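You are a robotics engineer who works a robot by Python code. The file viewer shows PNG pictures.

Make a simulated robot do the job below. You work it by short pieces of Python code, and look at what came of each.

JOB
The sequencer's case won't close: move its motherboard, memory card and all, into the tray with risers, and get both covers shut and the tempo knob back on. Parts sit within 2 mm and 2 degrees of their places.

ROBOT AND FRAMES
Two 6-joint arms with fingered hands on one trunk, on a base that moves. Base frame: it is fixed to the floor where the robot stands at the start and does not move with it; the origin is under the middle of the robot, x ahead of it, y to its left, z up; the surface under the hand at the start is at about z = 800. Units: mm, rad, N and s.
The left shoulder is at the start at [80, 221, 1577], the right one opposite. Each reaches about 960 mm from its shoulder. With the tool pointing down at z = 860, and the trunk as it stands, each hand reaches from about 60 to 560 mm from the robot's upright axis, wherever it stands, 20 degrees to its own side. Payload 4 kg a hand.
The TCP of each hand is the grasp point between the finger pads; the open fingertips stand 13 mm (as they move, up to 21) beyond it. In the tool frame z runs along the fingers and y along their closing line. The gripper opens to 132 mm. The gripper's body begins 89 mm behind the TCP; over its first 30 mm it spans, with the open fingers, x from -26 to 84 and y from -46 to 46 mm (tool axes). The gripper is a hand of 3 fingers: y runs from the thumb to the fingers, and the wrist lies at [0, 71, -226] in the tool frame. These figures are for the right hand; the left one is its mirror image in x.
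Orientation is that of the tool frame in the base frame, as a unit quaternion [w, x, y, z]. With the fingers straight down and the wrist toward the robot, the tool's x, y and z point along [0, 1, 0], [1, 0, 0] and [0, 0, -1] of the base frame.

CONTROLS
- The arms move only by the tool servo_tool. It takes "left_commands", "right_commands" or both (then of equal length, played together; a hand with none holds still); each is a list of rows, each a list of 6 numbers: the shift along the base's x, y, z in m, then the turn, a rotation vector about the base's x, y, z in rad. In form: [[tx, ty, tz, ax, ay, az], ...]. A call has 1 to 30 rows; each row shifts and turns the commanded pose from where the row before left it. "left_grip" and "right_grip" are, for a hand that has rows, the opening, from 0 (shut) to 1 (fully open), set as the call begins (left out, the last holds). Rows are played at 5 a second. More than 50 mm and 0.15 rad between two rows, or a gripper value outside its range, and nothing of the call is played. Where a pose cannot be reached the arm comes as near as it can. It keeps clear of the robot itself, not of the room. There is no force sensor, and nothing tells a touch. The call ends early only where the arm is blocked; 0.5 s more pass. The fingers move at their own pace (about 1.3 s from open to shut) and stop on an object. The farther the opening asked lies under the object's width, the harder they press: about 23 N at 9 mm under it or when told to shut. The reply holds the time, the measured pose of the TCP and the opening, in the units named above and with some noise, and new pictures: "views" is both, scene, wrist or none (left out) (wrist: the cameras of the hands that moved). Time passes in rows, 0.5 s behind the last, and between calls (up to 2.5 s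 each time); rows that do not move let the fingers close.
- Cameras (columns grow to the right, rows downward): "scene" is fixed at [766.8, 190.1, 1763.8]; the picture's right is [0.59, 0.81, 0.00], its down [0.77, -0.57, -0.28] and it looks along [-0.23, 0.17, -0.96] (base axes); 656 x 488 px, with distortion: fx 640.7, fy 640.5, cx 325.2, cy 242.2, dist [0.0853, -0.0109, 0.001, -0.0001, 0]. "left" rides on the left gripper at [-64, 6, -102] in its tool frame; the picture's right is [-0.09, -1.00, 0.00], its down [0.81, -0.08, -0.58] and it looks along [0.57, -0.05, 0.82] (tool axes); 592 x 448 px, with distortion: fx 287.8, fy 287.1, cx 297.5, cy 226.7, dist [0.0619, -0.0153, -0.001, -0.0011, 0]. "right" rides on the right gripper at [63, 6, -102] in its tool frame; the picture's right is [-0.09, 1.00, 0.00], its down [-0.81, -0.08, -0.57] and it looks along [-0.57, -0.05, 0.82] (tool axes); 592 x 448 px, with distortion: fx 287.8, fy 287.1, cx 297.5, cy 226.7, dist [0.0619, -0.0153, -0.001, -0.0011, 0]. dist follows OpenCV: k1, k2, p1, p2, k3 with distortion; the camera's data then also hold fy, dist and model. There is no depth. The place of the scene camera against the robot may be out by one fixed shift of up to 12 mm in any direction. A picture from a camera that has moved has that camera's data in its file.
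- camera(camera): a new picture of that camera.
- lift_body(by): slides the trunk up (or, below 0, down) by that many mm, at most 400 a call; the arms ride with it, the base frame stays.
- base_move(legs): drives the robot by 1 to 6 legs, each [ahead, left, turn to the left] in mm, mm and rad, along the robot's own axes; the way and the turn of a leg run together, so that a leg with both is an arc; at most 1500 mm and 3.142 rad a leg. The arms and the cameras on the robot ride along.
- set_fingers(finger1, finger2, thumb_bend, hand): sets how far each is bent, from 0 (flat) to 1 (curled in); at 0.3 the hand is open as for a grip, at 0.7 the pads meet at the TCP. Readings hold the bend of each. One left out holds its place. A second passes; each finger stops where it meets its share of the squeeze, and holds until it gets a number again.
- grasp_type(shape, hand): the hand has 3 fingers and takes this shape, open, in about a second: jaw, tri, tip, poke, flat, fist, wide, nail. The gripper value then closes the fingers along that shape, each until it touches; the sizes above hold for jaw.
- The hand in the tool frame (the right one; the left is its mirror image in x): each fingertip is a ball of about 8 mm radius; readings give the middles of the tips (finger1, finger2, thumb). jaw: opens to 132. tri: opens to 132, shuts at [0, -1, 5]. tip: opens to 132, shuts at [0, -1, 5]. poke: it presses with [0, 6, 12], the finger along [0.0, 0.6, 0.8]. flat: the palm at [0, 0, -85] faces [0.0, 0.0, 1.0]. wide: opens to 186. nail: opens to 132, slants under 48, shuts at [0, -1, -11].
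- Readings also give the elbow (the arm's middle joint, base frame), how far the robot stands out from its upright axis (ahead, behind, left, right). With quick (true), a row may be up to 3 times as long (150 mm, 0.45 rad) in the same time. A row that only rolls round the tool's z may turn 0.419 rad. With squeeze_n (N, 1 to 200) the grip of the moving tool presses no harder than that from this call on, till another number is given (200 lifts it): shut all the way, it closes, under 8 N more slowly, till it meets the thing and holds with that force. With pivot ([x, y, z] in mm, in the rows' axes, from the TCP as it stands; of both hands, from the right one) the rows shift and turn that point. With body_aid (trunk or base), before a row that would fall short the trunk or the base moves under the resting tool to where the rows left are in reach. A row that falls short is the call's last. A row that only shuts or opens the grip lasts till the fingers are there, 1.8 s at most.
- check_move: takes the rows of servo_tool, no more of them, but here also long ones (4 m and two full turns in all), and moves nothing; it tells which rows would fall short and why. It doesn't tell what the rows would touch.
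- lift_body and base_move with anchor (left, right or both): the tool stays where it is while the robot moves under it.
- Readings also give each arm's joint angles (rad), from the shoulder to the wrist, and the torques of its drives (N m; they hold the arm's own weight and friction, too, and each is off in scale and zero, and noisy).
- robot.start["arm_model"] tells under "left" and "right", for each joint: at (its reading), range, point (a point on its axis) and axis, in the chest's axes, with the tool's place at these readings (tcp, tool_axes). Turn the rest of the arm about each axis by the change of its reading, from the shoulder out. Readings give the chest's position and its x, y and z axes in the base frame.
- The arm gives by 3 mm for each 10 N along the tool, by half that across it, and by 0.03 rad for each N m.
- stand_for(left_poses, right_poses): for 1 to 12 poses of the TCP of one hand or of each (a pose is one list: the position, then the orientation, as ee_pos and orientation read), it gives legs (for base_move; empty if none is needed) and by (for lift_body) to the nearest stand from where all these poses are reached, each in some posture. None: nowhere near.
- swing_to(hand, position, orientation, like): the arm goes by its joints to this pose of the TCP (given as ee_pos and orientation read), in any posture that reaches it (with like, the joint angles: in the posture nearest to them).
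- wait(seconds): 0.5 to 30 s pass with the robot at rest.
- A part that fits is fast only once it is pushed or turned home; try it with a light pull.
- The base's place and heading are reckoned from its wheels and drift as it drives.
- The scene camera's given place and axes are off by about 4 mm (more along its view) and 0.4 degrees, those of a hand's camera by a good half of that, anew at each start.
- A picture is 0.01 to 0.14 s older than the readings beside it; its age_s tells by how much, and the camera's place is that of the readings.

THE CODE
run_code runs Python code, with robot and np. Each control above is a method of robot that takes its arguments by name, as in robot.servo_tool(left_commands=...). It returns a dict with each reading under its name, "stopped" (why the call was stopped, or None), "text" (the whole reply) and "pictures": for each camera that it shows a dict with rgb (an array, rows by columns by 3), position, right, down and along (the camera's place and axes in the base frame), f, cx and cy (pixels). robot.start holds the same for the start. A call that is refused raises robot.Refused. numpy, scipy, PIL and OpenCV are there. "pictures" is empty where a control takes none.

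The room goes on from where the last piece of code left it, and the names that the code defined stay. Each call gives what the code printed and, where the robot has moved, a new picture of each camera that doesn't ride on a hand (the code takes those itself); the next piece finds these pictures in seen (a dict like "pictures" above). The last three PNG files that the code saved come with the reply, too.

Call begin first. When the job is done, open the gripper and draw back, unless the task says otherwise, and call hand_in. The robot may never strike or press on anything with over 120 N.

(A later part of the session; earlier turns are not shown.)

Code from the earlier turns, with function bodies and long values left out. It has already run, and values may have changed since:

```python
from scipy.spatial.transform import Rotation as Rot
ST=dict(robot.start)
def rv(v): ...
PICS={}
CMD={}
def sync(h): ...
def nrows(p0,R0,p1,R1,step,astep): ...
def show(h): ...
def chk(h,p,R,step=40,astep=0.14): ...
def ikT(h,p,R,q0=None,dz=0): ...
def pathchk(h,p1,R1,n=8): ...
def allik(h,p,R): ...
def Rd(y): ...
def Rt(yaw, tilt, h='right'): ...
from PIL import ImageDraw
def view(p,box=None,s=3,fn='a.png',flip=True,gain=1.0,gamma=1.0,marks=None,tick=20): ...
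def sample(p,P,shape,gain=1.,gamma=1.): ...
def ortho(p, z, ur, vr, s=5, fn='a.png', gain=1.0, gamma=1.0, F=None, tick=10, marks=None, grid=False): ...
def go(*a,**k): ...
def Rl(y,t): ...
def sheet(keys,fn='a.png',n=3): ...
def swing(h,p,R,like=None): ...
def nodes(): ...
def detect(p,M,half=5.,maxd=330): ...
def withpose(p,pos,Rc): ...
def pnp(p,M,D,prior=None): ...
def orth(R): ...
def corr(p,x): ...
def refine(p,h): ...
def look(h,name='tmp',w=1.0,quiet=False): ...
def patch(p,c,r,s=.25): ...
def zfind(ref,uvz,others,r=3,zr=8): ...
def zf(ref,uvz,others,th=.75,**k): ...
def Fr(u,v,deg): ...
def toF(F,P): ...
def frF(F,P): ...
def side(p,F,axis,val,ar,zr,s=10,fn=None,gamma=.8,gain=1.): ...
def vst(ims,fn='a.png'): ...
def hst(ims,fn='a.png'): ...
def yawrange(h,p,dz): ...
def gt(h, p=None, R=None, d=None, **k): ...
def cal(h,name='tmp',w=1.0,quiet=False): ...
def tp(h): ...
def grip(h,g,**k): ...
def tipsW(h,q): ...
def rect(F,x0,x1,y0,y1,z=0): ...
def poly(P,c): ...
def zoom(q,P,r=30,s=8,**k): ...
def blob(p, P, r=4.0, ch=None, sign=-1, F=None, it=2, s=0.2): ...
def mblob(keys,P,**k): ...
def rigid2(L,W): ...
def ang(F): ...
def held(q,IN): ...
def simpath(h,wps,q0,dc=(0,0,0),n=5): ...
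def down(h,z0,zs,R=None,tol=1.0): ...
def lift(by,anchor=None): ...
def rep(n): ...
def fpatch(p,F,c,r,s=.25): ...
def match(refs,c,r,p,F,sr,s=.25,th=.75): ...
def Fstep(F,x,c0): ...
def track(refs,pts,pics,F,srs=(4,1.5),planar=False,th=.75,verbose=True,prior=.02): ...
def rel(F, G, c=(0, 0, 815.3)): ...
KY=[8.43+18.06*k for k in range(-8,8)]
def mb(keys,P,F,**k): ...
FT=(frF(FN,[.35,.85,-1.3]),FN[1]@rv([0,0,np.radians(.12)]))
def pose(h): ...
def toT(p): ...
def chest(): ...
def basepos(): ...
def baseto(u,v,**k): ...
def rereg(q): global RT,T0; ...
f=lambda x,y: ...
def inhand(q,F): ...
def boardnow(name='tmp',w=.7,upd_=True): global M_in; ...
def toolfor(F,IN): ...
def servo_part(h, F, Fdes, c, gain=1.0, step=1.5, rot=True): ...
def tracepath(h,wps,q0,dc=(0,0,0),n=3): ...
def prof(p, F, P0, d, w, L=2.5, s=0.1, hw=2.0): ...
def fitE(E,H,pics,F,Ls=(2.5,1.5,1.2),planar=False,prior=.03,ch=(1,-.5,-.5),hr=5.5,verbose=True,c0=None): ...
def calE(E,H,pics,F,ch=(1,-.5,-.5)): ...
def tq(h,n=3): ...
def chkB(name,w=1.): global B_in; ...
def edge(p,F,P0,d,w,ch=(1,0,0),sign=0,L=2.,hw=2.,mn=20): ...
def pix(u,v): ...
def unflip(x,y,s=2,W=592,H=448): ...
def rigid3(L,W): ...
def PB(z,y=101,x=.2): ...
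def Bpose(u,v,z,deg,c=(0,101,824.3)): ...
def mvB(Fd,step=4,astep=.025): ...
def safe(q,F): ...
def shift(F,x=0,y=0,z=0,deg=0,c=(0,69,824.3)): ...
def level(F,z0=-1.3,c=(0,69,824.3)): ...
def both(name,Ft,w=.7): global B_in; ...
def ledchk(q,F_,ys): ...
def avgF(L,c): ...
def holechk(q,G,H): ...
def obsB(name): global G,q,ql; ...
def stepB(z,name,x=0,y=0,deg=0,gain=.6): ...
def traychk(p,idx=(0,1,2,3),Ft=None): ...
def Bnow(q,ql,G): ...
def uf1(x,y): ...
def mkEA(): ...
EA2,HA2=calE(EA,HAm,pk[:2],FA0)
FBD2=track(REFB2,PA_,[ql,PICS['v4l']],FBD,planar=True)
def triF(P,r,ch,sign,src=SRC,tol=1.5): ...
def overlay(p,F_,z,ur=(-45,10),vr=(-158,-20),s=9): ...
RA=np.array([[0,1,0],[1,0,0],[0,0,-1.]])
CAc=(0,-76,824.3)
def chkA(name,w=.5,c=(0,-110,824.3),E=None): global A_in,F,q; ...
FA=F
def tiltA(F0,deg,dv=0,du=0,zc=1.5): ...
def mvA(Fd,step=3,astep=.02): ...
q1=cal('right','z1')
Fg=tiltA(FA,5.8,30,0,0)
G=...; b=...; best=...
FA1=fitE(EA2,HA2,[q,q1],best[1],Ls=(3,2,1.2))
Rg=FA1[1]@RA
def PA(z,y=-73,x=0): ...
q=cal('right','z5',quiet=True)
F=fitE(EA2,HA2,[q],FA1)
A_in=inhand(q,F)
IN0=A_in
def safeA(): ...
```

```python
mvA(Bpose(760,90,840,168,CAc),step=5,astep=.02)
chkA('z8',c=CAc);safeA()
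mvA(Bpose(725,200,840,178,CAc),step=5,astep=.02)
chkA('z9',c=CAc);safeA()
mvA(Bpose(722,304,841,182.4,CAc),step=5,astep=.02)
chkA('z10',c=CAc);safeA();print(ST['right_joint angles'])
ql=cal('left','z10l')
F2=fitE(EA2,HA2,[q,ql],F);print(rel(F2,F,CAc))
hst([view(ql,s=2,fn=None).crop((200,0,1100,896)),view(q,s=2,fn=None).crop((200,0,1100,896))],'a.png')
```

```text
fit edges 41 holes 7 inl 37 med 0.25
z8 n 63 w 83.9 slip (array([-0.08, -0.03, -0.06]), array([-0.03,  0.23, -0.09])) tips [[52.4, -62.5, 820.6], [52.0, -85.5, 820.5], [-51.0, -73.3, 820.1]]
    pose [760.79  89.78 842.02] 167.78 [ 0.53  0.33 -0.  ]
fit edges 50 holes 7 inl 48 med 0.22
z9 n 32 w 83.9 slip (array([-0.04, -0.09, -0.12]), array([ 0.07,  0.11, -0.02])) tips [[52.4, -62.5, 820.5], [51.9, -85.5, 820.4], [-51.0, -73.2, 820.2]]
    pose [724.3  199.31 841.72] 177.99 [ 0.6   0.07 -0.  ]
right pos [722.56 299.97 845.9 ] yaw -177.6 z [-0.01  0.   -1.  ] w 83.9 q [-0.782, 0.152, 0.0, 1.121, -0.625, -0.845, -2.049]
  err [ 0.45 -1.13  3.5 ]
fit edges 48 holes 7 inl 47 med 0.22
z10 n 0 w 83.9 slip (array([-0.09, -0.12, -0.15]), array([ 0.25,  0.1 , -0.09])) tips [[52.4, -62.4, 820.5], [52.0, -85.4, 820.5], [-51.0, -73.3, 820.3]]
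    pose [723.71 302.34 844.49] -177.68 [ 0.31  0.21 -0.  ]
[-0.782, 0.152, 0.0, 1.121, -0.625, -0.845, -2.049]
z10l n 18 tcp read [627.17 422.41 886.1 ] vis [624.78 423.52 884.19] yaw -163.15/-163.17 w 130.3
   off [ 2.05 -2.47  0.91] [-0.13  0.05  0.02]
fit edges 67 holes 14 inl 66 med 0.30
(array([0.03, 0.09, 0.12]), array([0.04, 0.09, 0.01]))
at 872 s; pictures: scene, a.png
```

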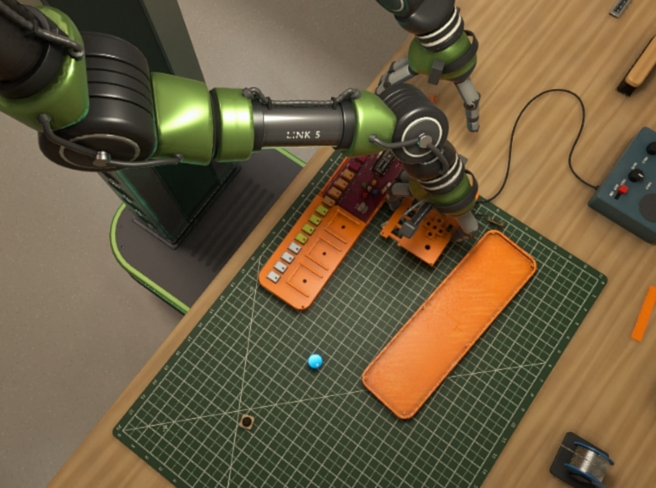

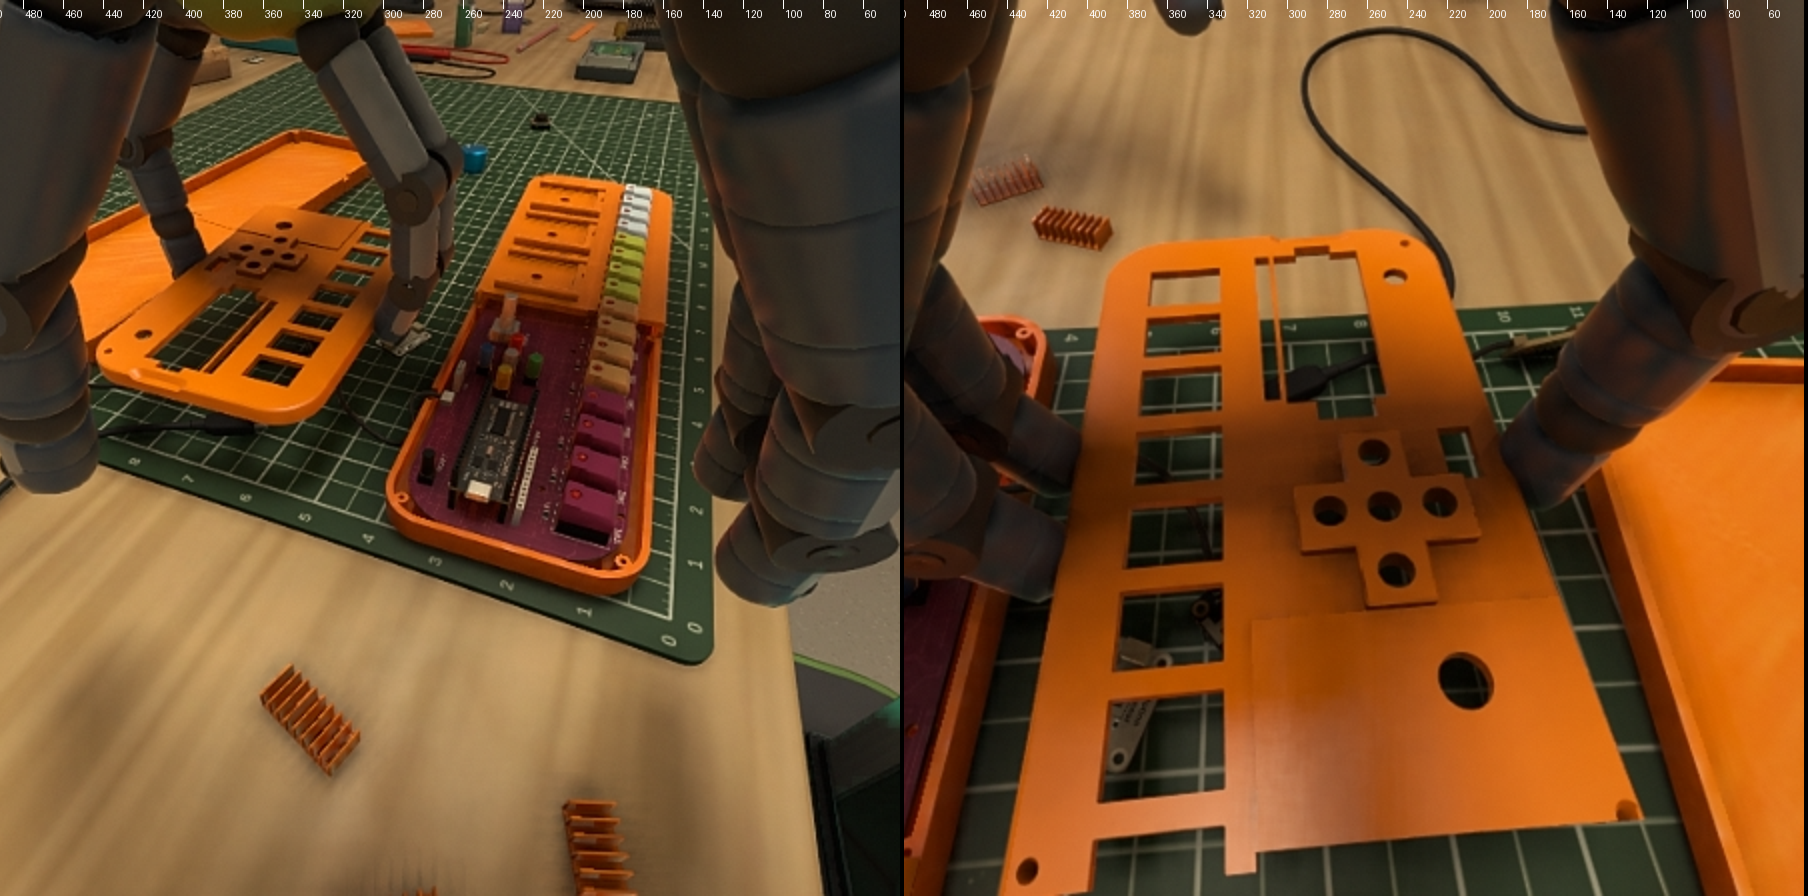

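```python
ins=[]
for k in('z5','z6','z7','z8','z9','z10'):
    qq=PICS[k];ins.append(inhand(qq,fitE(EA2,HA2,[qq],held(qq,A_in),Ls=(1.5,1.2),verbose=False)))
A_fix=avgF(ins[1:],CAc)
for i in ins: print(rel(held(q,i),held(q,A_fix),CAc))
A_in=A_fix
LEDA=[]
for y in KY[:8]:
    X,o=triF((18.1,y-.3,829.7),3.2,(0,1,0),-1) if y>-70 else triF((18.1,y-.3,829.7),3.2,(1,-.3,-1.5),1)
    print(round(y,1),X,len(o));LEDA.append(X)
FAt=level(shift(FBD2,-.35,-.05,0,-.05,CAc),-1.5,CAc);print(rel(FAt,FT,CAc))
def shA(x=0,y=0,z=0,deg=0): return shift(FAt,x,y,z,deg,CAc)
mvA(Bpose(722,304,855,182.4,CAc),step=3)
mvA(shA(z=33),step=4)
q=look('right','aa0');ql=look('left','aa0l',w=0);print(rel(held(q,A_fix),FAt,CAc))
hst([view(ql,s=2,fn=None).crop((200,0,1100,896)),view(q,s=2,fn=None).crop((200,0,1100,896))],'a.png')
```

```text
(array([0.06, 0.08, 0.11]), array([-0.01, -0.13,  0.06]))
(array([ 0.03, -0.  ,  0.01]), array([-0.1 , -0.08,  0.03]))
(array([0.04, 0.01, 0.01]), array([-0.18, -0.06,  0.08]))
(array([-0.04,  0.05,  0.04]), array([-0.03,  0.12, -0.06]))
(array([ 0.01, -0.01, -0.01]), array([0.07, 0.02, 0.02]))
(array([-0.04, -0.04, -0.05]), array([ 0.24,  0.  , -0.06]))
-136.0 [  17.62 -136.06  829.63] 8
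-118.0 [  17.72 -118.12  829.62] 9
-99.9 [  17.86 -100.04  829.61] 9
-81.9 [ 17.94 -81.99 829.72] 11
-63.8 [ 18.03 -64.   829.8 ] 12
-45.7 [ 18.13 -45.95 829.75] 13
-27.7 [ 18.17 -27.9  829.78] 13
-9.6 [ 18.25  -9.9  829.79] 13
(array([-0.4 ,  0.03, -0.2 ]), array([0.  , 0.  , 0.07]))
right pos [606.51 299.24 860.1 ] yaw -177.6 z [-0.01  0.   -1.  ] w 83.9 q [-1.033, -0.061, 0.0, 1.412, -0.667, -1.052, -1.868]
  err [ 1.34 -1.33  2.91]
aa0 n 41 tcp read [606.38 299.17 860.  ] vis [605.27 299.44 858.86] yaw -177.56/-177.46 w 83.9
aa0l n 48 tcp read [626.82 422.31 886.2 ] vis [624.42 423.24 883.95] yaw -163.15/-163.09 w 130.3
(array([-0.57,  1.43, 35.48]), array([ 0.06,  0.17, -0.11]))
at 881 s; pictures: scene, a.png
```

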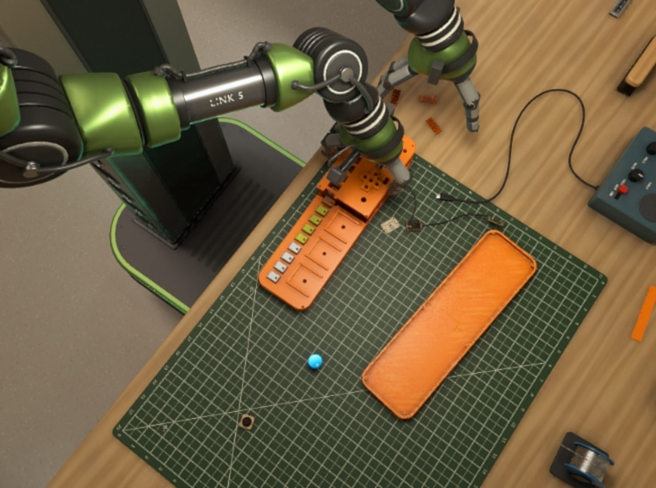

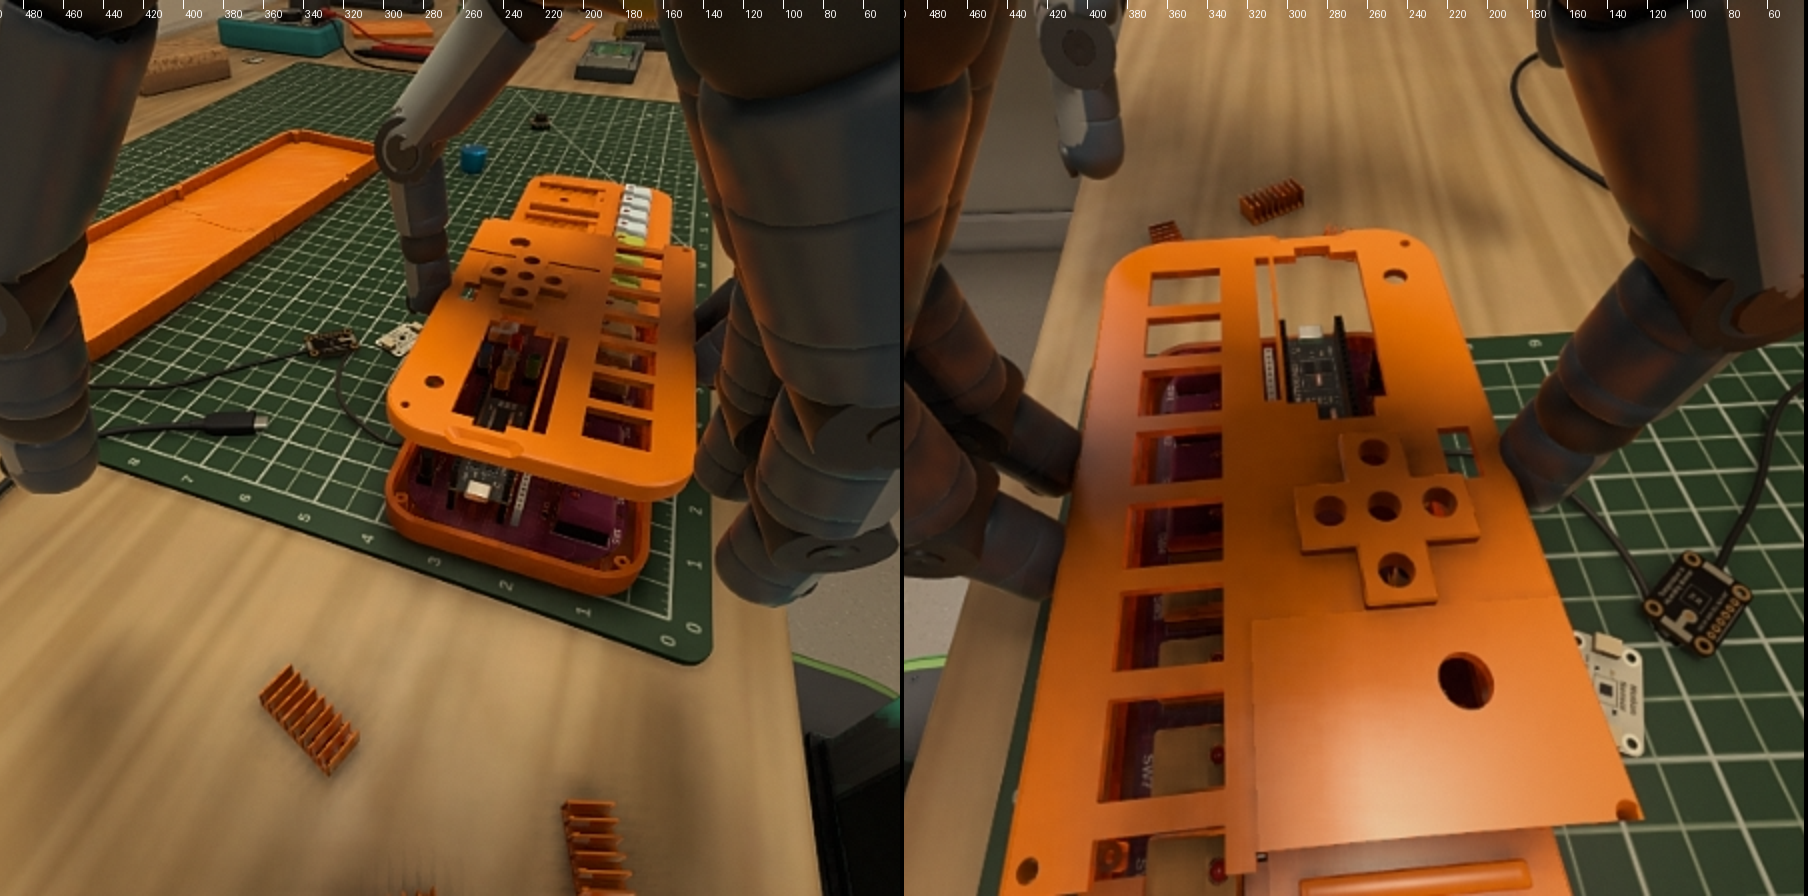

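```python
FAt=level(shift(FBD2,-.42,-.05,0,-.22,CAc),-1.5,CAc);print(rel(FAt,FT,CAc))
import io,contextlib
def ledA(q,idx=(4,5,6,7)):
    o=[]
    for i in idx:
        P=LEDA[i];b=blob(q,P,r=2.9,F=FBD2,ch=(0,1,0),it=3)
        o.append(None if b is None else np.round((b-P)[:2],2).tolist())
    return o
def obsA(name,w=.7):
    global q,ql,G
    q=cal('right',name,w=w,quiet=True);ql=look('left',name+'l',w=0,quiet=True);G=held(q,A_fix)
    print(name,'n',q['n'],ql['n'],'w',ST['right_grip_width'],rel(G,FAt,CAc),'tq',ST['right_joint torques'],'\n   holes R',holechk(q,G,[HA2[i] for i in(0,1,7)]),'L',holechk(ql,G,[HA2[i] for i in(0,1,2)]),'led',ledA(q))
def stepA(z,name,x=0,y=0,deg=0,gain=.7):
    r=rel(G,FAt,CAc);Fd=shA(r[0][0]+(x-r[0][0])*gain,r[0][1]+(y-r[0][1])*gain,z)
    w=np.radians(r[1]+(np.array([0,0,deg])-r[1])*gain);R=FAt[1]@rv(w);Fd=(frF(Fd,CAc)-R@np.array(CAc),R)
    with contextlib.redirect_stdout(io.StringIO()): servo_part('right',G,Fd,CAc,step=1.5)
    obsA(name)
obsA('aa1');stepA(24,'aa2',gain=1);stepA(18,'aa3')
hst([view(ql,(140,130,340,330),s=4,fn=None),view(q,(130,0,440,350),s=3,fn=None)],'a.png')
```

```text
(array([-0.47,  0.03, -0.2 ]), array([ 0. ,  0. , -0.1]))
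aa1 n 41 48 w 83.9 (array([-0.5 ,  1.42, 35.48]), array([0.06, 0.17, 0.06])) tq [-2.17, 9.22, 0.23, 7.29, -0.44, 0.32, 0.14] 
   holes R [[0.07, 0.22], [-0.25, -0.59], None] L [[-0.07, 2.05], [0.02, 0.41], [0.21, 0.95]] led [[1.15, 3.83], [0.2, -0.66], [0.16, 0.2], [0.17, -0.25]]
aa2 n 33 50 w 83.9 (array([ 0.01, -0.14, 23.48]), array([0.02, 0.13, 0.08])) tq [-2.17, 9.19, 0.33, 7.21, -0.45, 0.31, 0.21] 
   holes R [[-0.59, -0.27], [-0.25, -0.44], None] L [[-0.03, 2.24], [0.2, 0.28], [0.21, 0.58]] led [[1.13, -4.24], [-0.33, 0.32], [-0.3, 0.07], None]
aa3 n 31 49 w 83.9 (array([ 0.48, -0.87, 18.04]), array([0.06, 0.17, 0.08])) tq [-2.12, 9.29, 0.13, 6.97, -0.45, 0.3, 0.17] 
   holes R [[-0.7, -0.62], [-0.24, -0.37], None] L [[0.09, 1.49], [0.06, 0.35], [0.23, 0.64]] led [[0.14, -0.81], [-0.26, 0.47], [-0.25, 0.14], None]
at 886 s; pictures: scene, a.png
```

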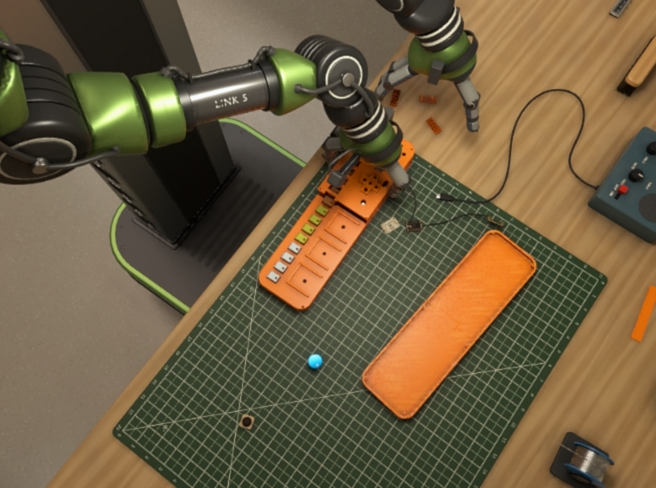

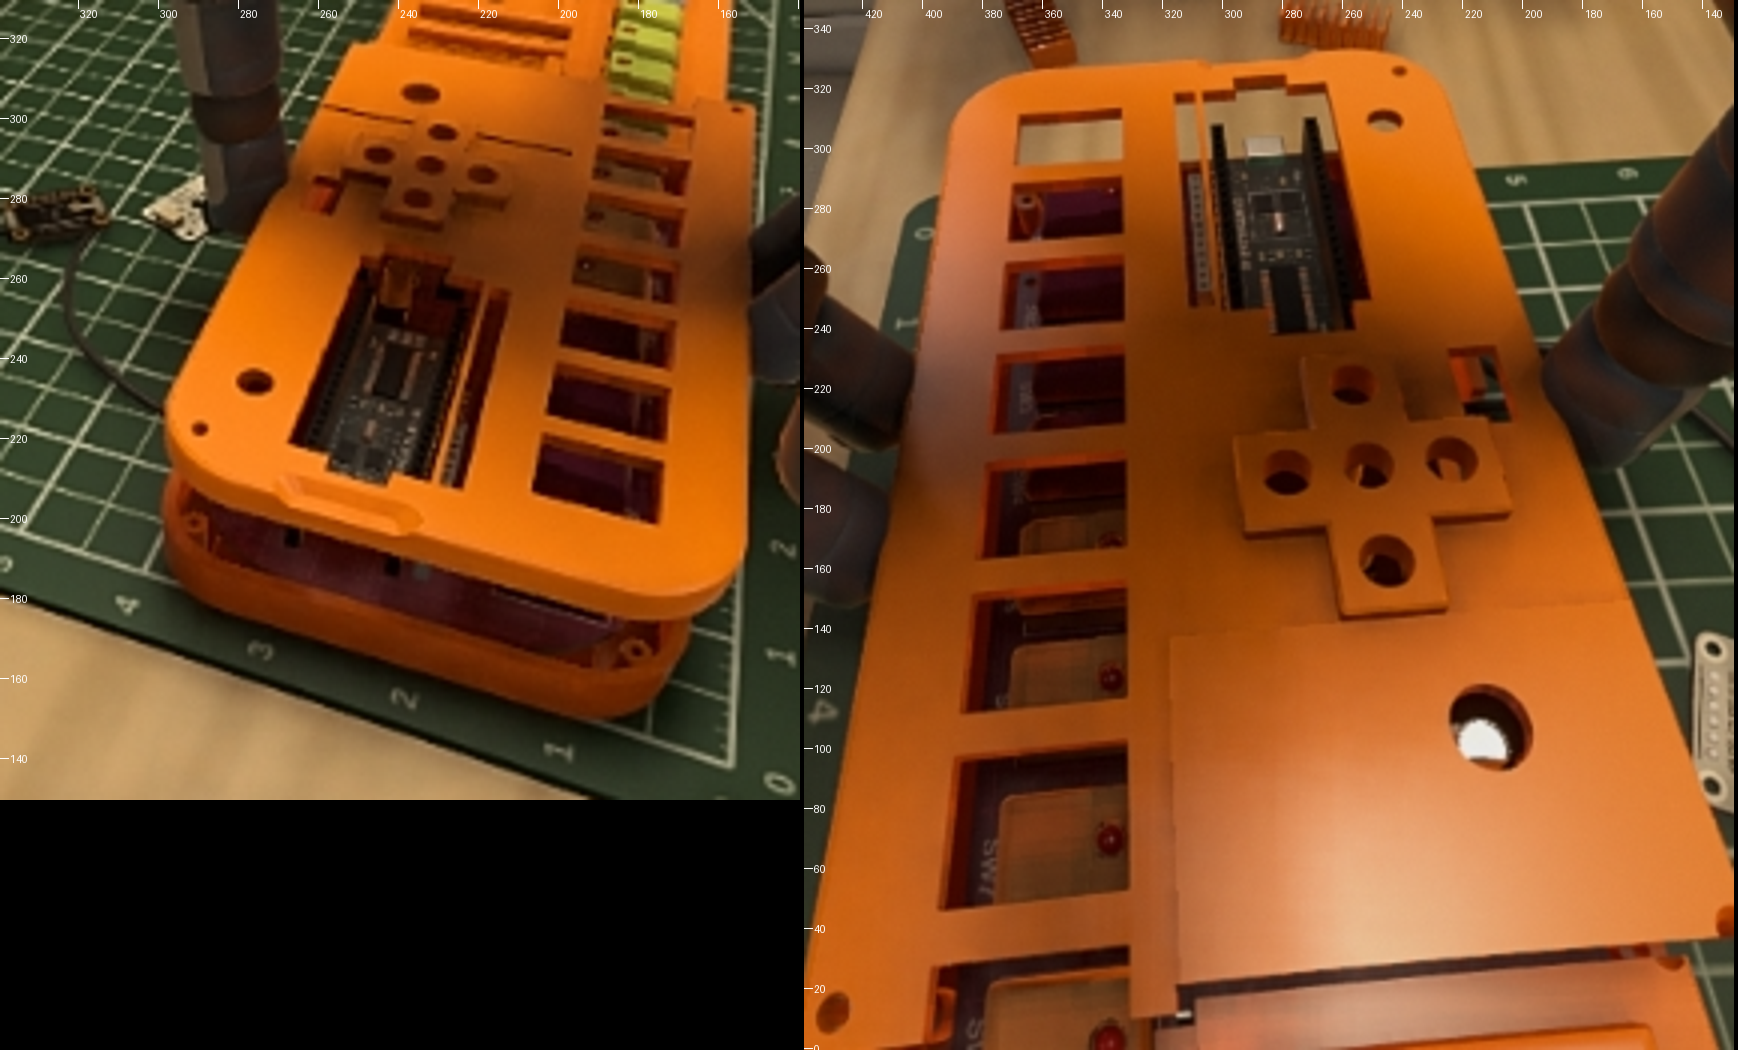

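```python
stepA(17,'aa4',gain=.7)
def ovl(p,z,ur=(-35,8),vr=(-158,-20),s=10):
    im=ortho(p,z,ur,vr,s=s,fn=None,F=FBD2,tick=5,gamma=.6);dr=ImageDraw.Draw(im)
    def m(x,y):
        a=toF(FBD2,frF(G,(x,y,822)));return((vr[1]-a[1])*s,(ur[1]-a[0])*s)
    pw=[(-.7,-93.4),(-.7,-146),(-7.1,-146),(-7.1,-149.4),(-16.6,-149.4),(-16.6,-146),(-23.5,-146),(-23.5,-93.4),(-20.3,-93.4),(-20.3,-88),(-7.1,-88),(-7.1,-93.4),(-.7,-93.4)]
    dr.line([m(*a) for a in pw],fill='cyan')
    x,y=m(*HA2[0][:2]);r=4.2;dr.ellipse([x-r*s,y-r*s,x+r*s,y+r*s],outline='cyan')
    return im
vst([ovl(q,837),ovl(ql,837),ovl(PICS['w3l'],837)],'a.png')
```

```text
aa4 n 30 49 w 83.9 (array([ 0.12,  0.21, 17.46]), array([0.04, 0.17, 0.1 ])) tq [-2.1, 9.5, 0.26, 7.13, -0.44, 0.3, 0.16] 
   holes R [[-0.83, -0.25], [-0.24, -0.36], None] L [[0.11, 1.54], [0.08, 0.3], [0.18, 0.68]] led [[0.0, 0.44], [-0.08, 0.21], [-0.23, 0.12], None]
at 887 s; pictures: scene, a.png
```

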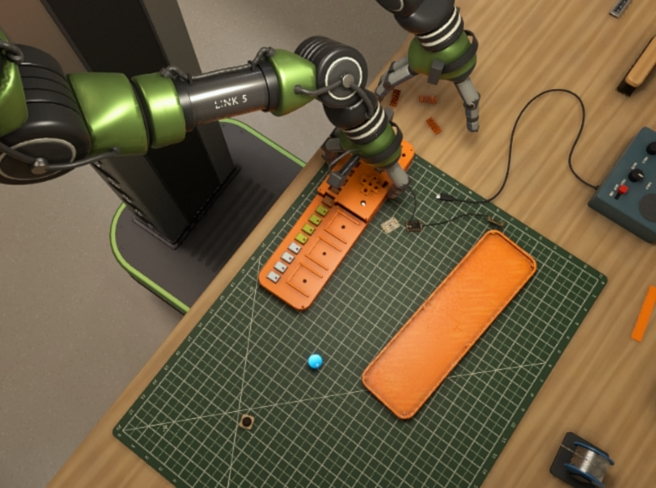

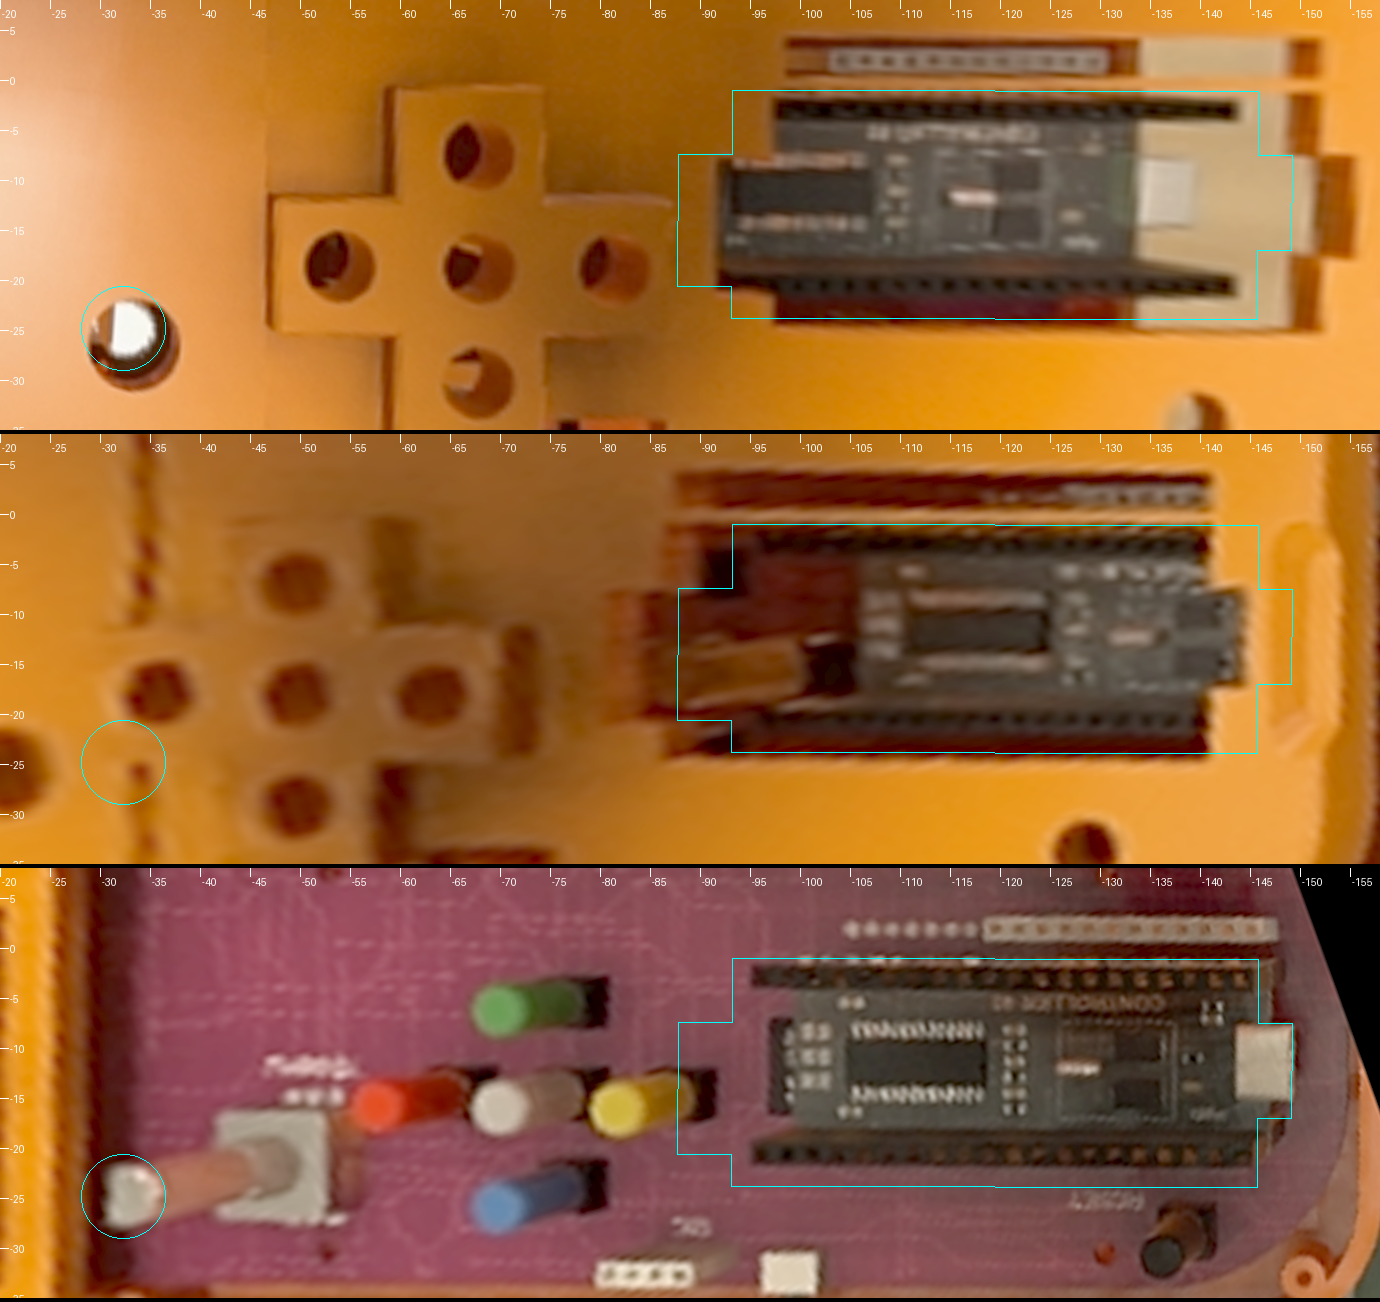

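```python
def descend(zs,tag,x=.15,y=0,t3=7.1,tol=.65):
    i=0
    for z in zs:
        for k in range(3):
            r=rel(G,FAt,CAc)[0]
            if abs(r[0]-x)<tol and abs(r[1]-y)<tol: break
            stepA(r[2]-.3,'%s%d'%(tag,i),x,y,gain=.7);i+=1
        stepA(z,'%s%d'%(tag,i),x,y,gain=.5);i+=1
        if ST['right_joint torques'][3]<t3-.6: print('contact');return False
    return True
descend((15,13,11),'ab')
hst([view(ql,(140,130,340,330),s=4,fn=None),view(q,(130,0,440,350),s=3,fn=None)],'a.png')
```

```text
ab0 n 30 49 w 83.9 (array([ 0.02, -0.13, 15.06]), array([ 0.45, -0.23,  0.05])) tq [-1.97, 9.43, 0.17, 7.13, -0.46, 0.3, 0.17] 
   holes R [[-0.8, -0.22], [-0.23, -0.39], None] L [[-0.05, 1.77], [-0.04, 0.5], [0.11, 0.73]] led [[-0.04, 0.44], [-0.02, 0.17], [0.06, -0.09], None]
ab1 n 29 48 w 83.9 (array([-0.64, -0.64, 13.45]), array([-0.25, -0.17,  0.05])) tq [-2.23, 9.32, 0.23, 6.94, -0.44, 0.3, 0.16] 
   holes R [[-0.84, -0.33], [-0.22, -0.39], None] L [[-0.07, 1.92], [-0.02, 0.43], [0.11, 0.62]] led [[-0.04, 0.25], [0.13, 0.04], [0.07, -0.08], None]
ab2 n 28 49 w 83.9 (array([ 0.33,  0.1 , 13.05]), array([0.2 , 0.06, 0.06])) tq [-1.91, 9.68, 0.07, 6.91, -0.42, 0.33, 0.18] 
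   holes R [[-0.64, -0.16], [-0.23, -0.35], None] L [[-0.09, 1.77], [0.01, 0.34], [0.09, 0.37]] led [[0.11, 0.02], [0.09, 0.04], [0.11, 0.06], None]
ab3 n 26 49 w 83.9 (array([ 0.08,  1.09, 10.67]), array([0.19, 0.05, 0.05])) tq [-2.12, 9.17, 0.21, 6.82, -0.44, 0.25, 0.12] 
   holes R [[-0.47, 0.4], [-0.12, -0.08], None] L [[-0.16, 1.48], [-0.01, 0.46], [0.04, 0.49]] led [[-0.16, -0.26], [0.17, 0.32], [0.21, 0.22], None]
at 893 s; pictures: scene, a.png
```

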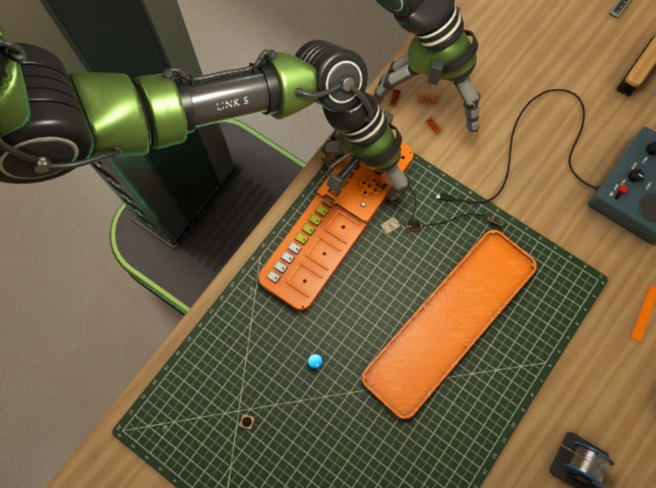

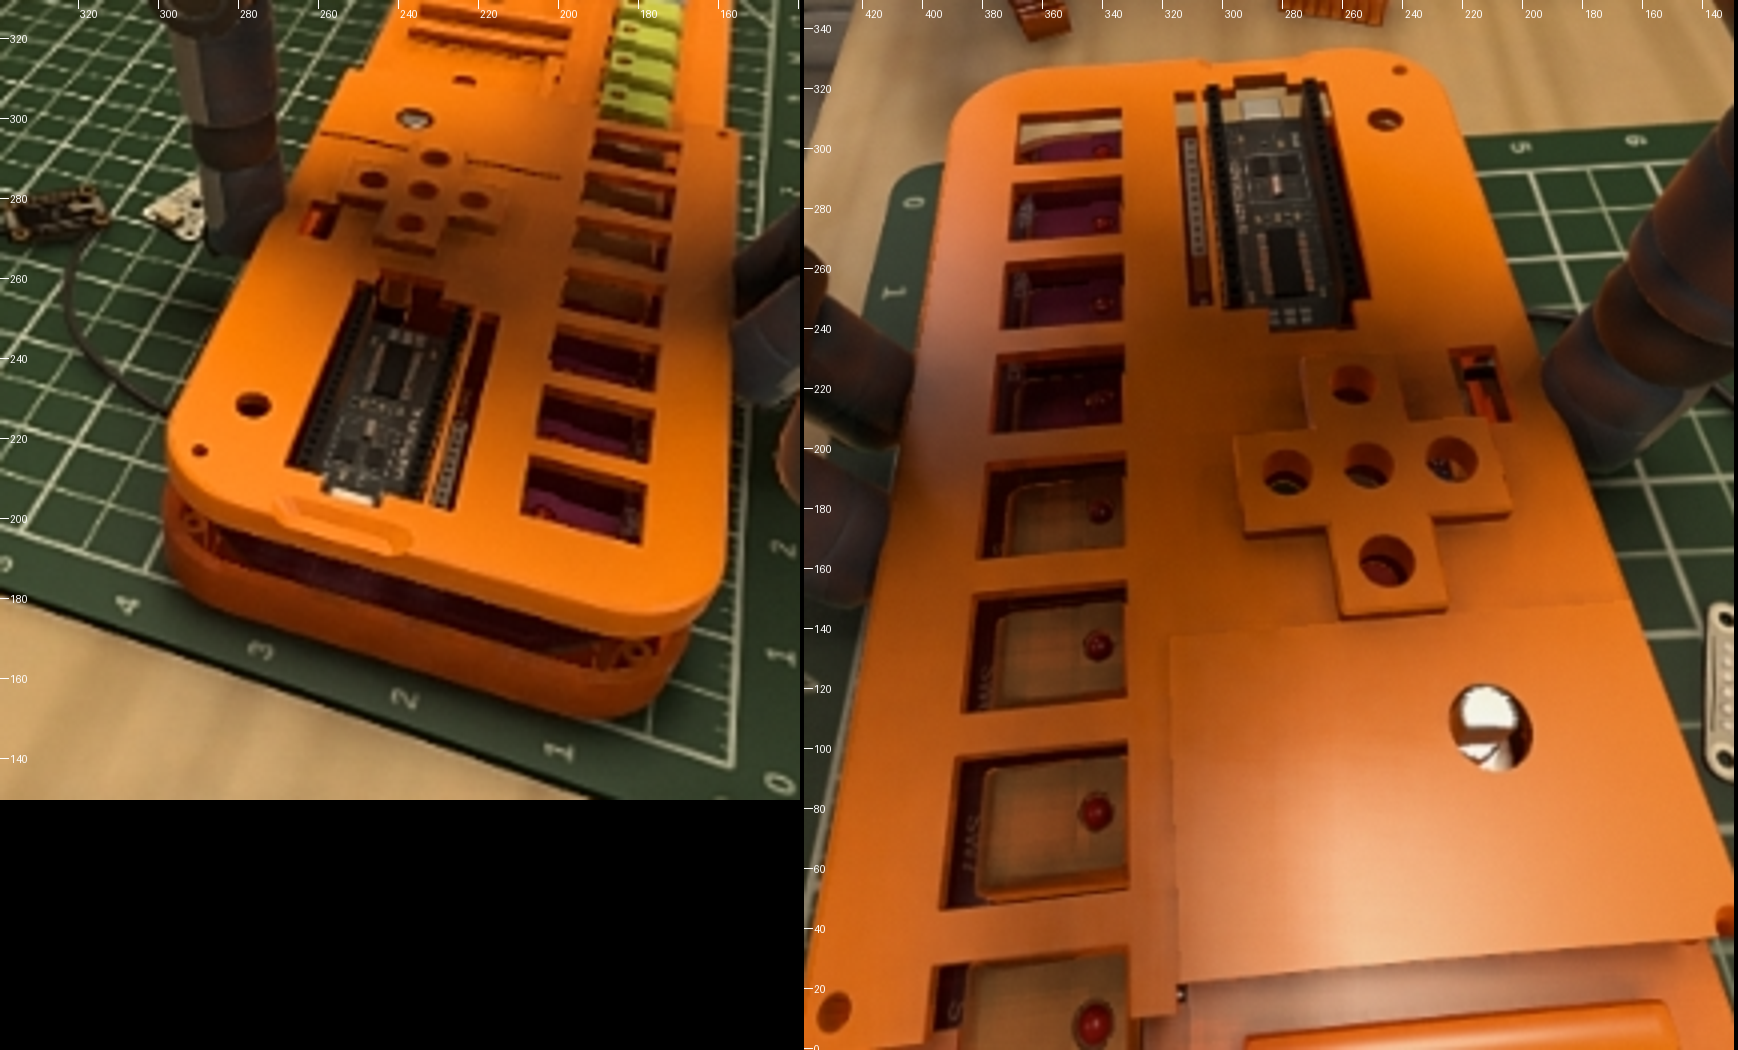

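```python
def obsA(name,w=.6):
    global q,ql,G
    q=cal('right',name,w=w,quiet=True);ql=look('left',name+'l',w=0,quiet=True);G=held(q,A_fix)
    print(name,'n',q['n'],rel(G,FAt,CAc),'tq',ST['right_joint torques'],'k',holechk(q,G,[HA2[1]]),holechk(ql,G,[HA2[1]]),'led',ledA(q,(4,5,6)))
descend((9.3,8.3),'ac',x=.15,y=.1,t3=6.95,tol=.45)
view(q,(130,0,440,350),s=3,fn='a.png')
```

```text
ac0 n 25 (array([ 0.95,  0.28, 10.15]), array([-0.15, -0.26,  0.03])) tq [-2.17, 9.47, 0.03, 6.85, -0.45, 0.33, 0.17] k [[-0.06, 0.16]] [[-0.01, 0.36]] led [[0.16, -0.21], [0.16, 0.2], [0.24, 0.14]]
ac1 n 25 (array([ 0.27, -0.2 ,  9.64]), array([-0.14, -0.26,  0.03])) tq [-2.13, 9.46, 0.03, 6.96, -0.49, 0.32, 0.17] k [[-0.06, 0.16]] [[-0.07, 0.37]] led [[0.04, 0.12], [0.13, 0.16], [0.14, 0.14]]
ac2 n 26 (array([ 0.69, -1.05,  9.04]), array([0.06, 0.43, 0.01])) tq [-1.79, 9.68, 0.11, 6.99, -0.47, 0.31, 0.21] k [[-0.05, 0.18]] [[-0.05, 0.53]] led [[0.07, 0.21], [0.14, 0.18], [0.18, 0.13]]
ac3 n 23 (array([-0.35,  0.77,  9.85]), array([-0.09, -0.32,  0.02])) tq [-1.98, 9.59, 0.03, 6.9, -0.48, 0.29, 0.16] k [[-0.05, 0.16]] [[-0.03, 0.47]] led [[-0.35, -0.31], [0.07, 0.11], [0.23, 0.07]]
ac4 n 22 (array([0.4 , 0.18, 8.73]), array([ 0.12,  0.2 , -0.37])) tq [-2.19, 9.5, 0.42, 6.95, -0.44, 0.33, 0.19] k [[-0.62, -1.87]] [[-0.44, 2.34]] led [[0.25, -0.02], [0.13, 0.09], [0.25, 0.06]]
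ac5 n 22 (array([0.44, 0.21, 8.7 ]), array([ 0.13,  0.2 , -0.37])) tq [-2.34, 9.27, 0.3, 6.85, -0.45, 0.31, 0.21] k [[-0.65, -1.84]] [[-0.42, 2.35]] led [[0.13, 0.08], [0.13, 0.05], [0.23, 0.07]]
at 899 s; pictures: scene, a.png
```

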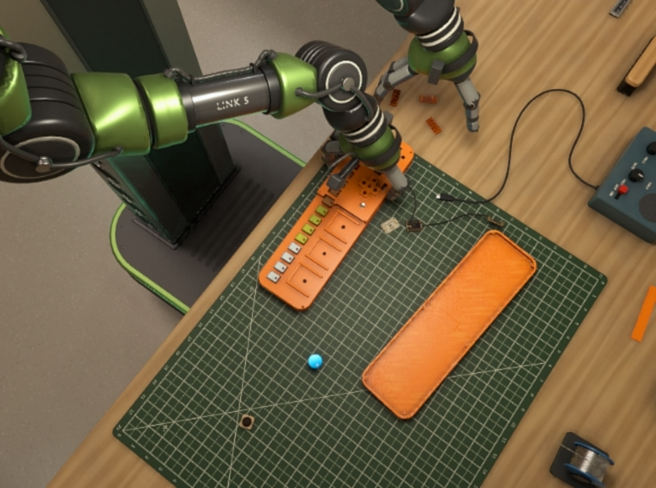

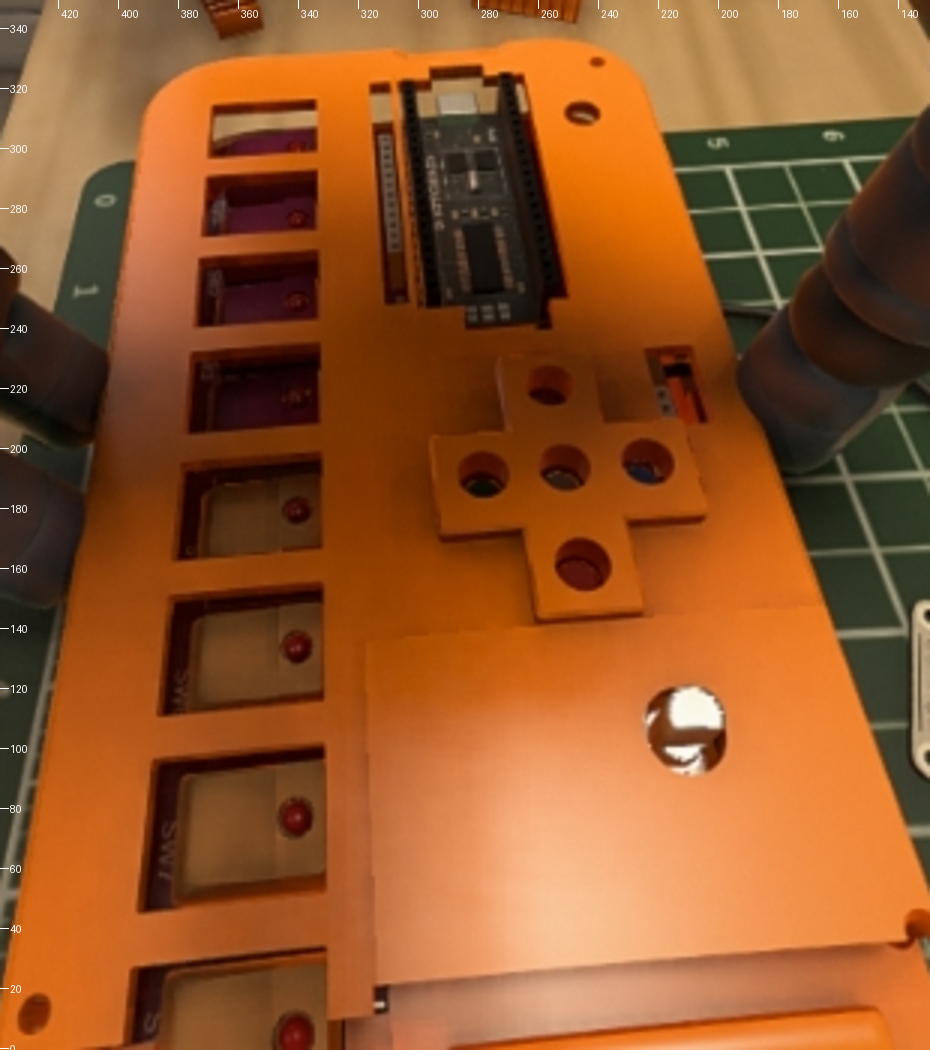

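```python
EAo=[e for e in EA2 if (abs(e[0][0])>40 and not -95<e[0][1]<-55) or e[0][1]<-150]
HAo=[HA2[i] for i in(1,2,3,4,5,6)]
for k in('ac2','ac3','ac5'):
    Gk=held(PICS[k],A_fix);Fk=fitE(EAo,HAo,[PICS[k],PICS[k+'l']],Gk,Ls=(3,2,1.2));print(k,rel(Fk,Gk,CAc),rel(Fk,FAt,CAc))
vst([hst([view(PICS[k],(245,230,325,340),s=8,fn=None,gamma=.6) for k in('ac2','ac3','ac5')],None)],'a.png')
vst([hst([view(PICS[k+'l'],(210,185,285,270),s=8,fn=None,gamma=.6) for k in('ac2','ac3','ac5')],None)],'b.png')
```

```text
fit edges 28 holes 12 inl 44 med 0.19
ac2 (array([0.05, 0.27, 0.01]), array([ 0.23,  0.52, -0.05])) (array([ 0.74, -0.78,  9.05]), array([ 0.29,  0.95, -0.04]))
fit edges 28 holes 12 inl 42 med 0.20
ac3 (array([0.02, 0.04, 0.01]), array([0.32, 0.32, 0.01])) (array([-0.34,  0.8 ,  9.86]), array([ 0.23, -0.  ,  0.04]))
fit edges 28 holes 12 inl 44 med 0.19
ac5 (array([0.03, 0.3 , 0.33]), array([-1.27,  0.2 , -0.01])) (array([0.47, 0.51, 9.04]), array([-1.14,  0.4 , -0.38]))
at 899 s; pictures: a.png, b.png
```

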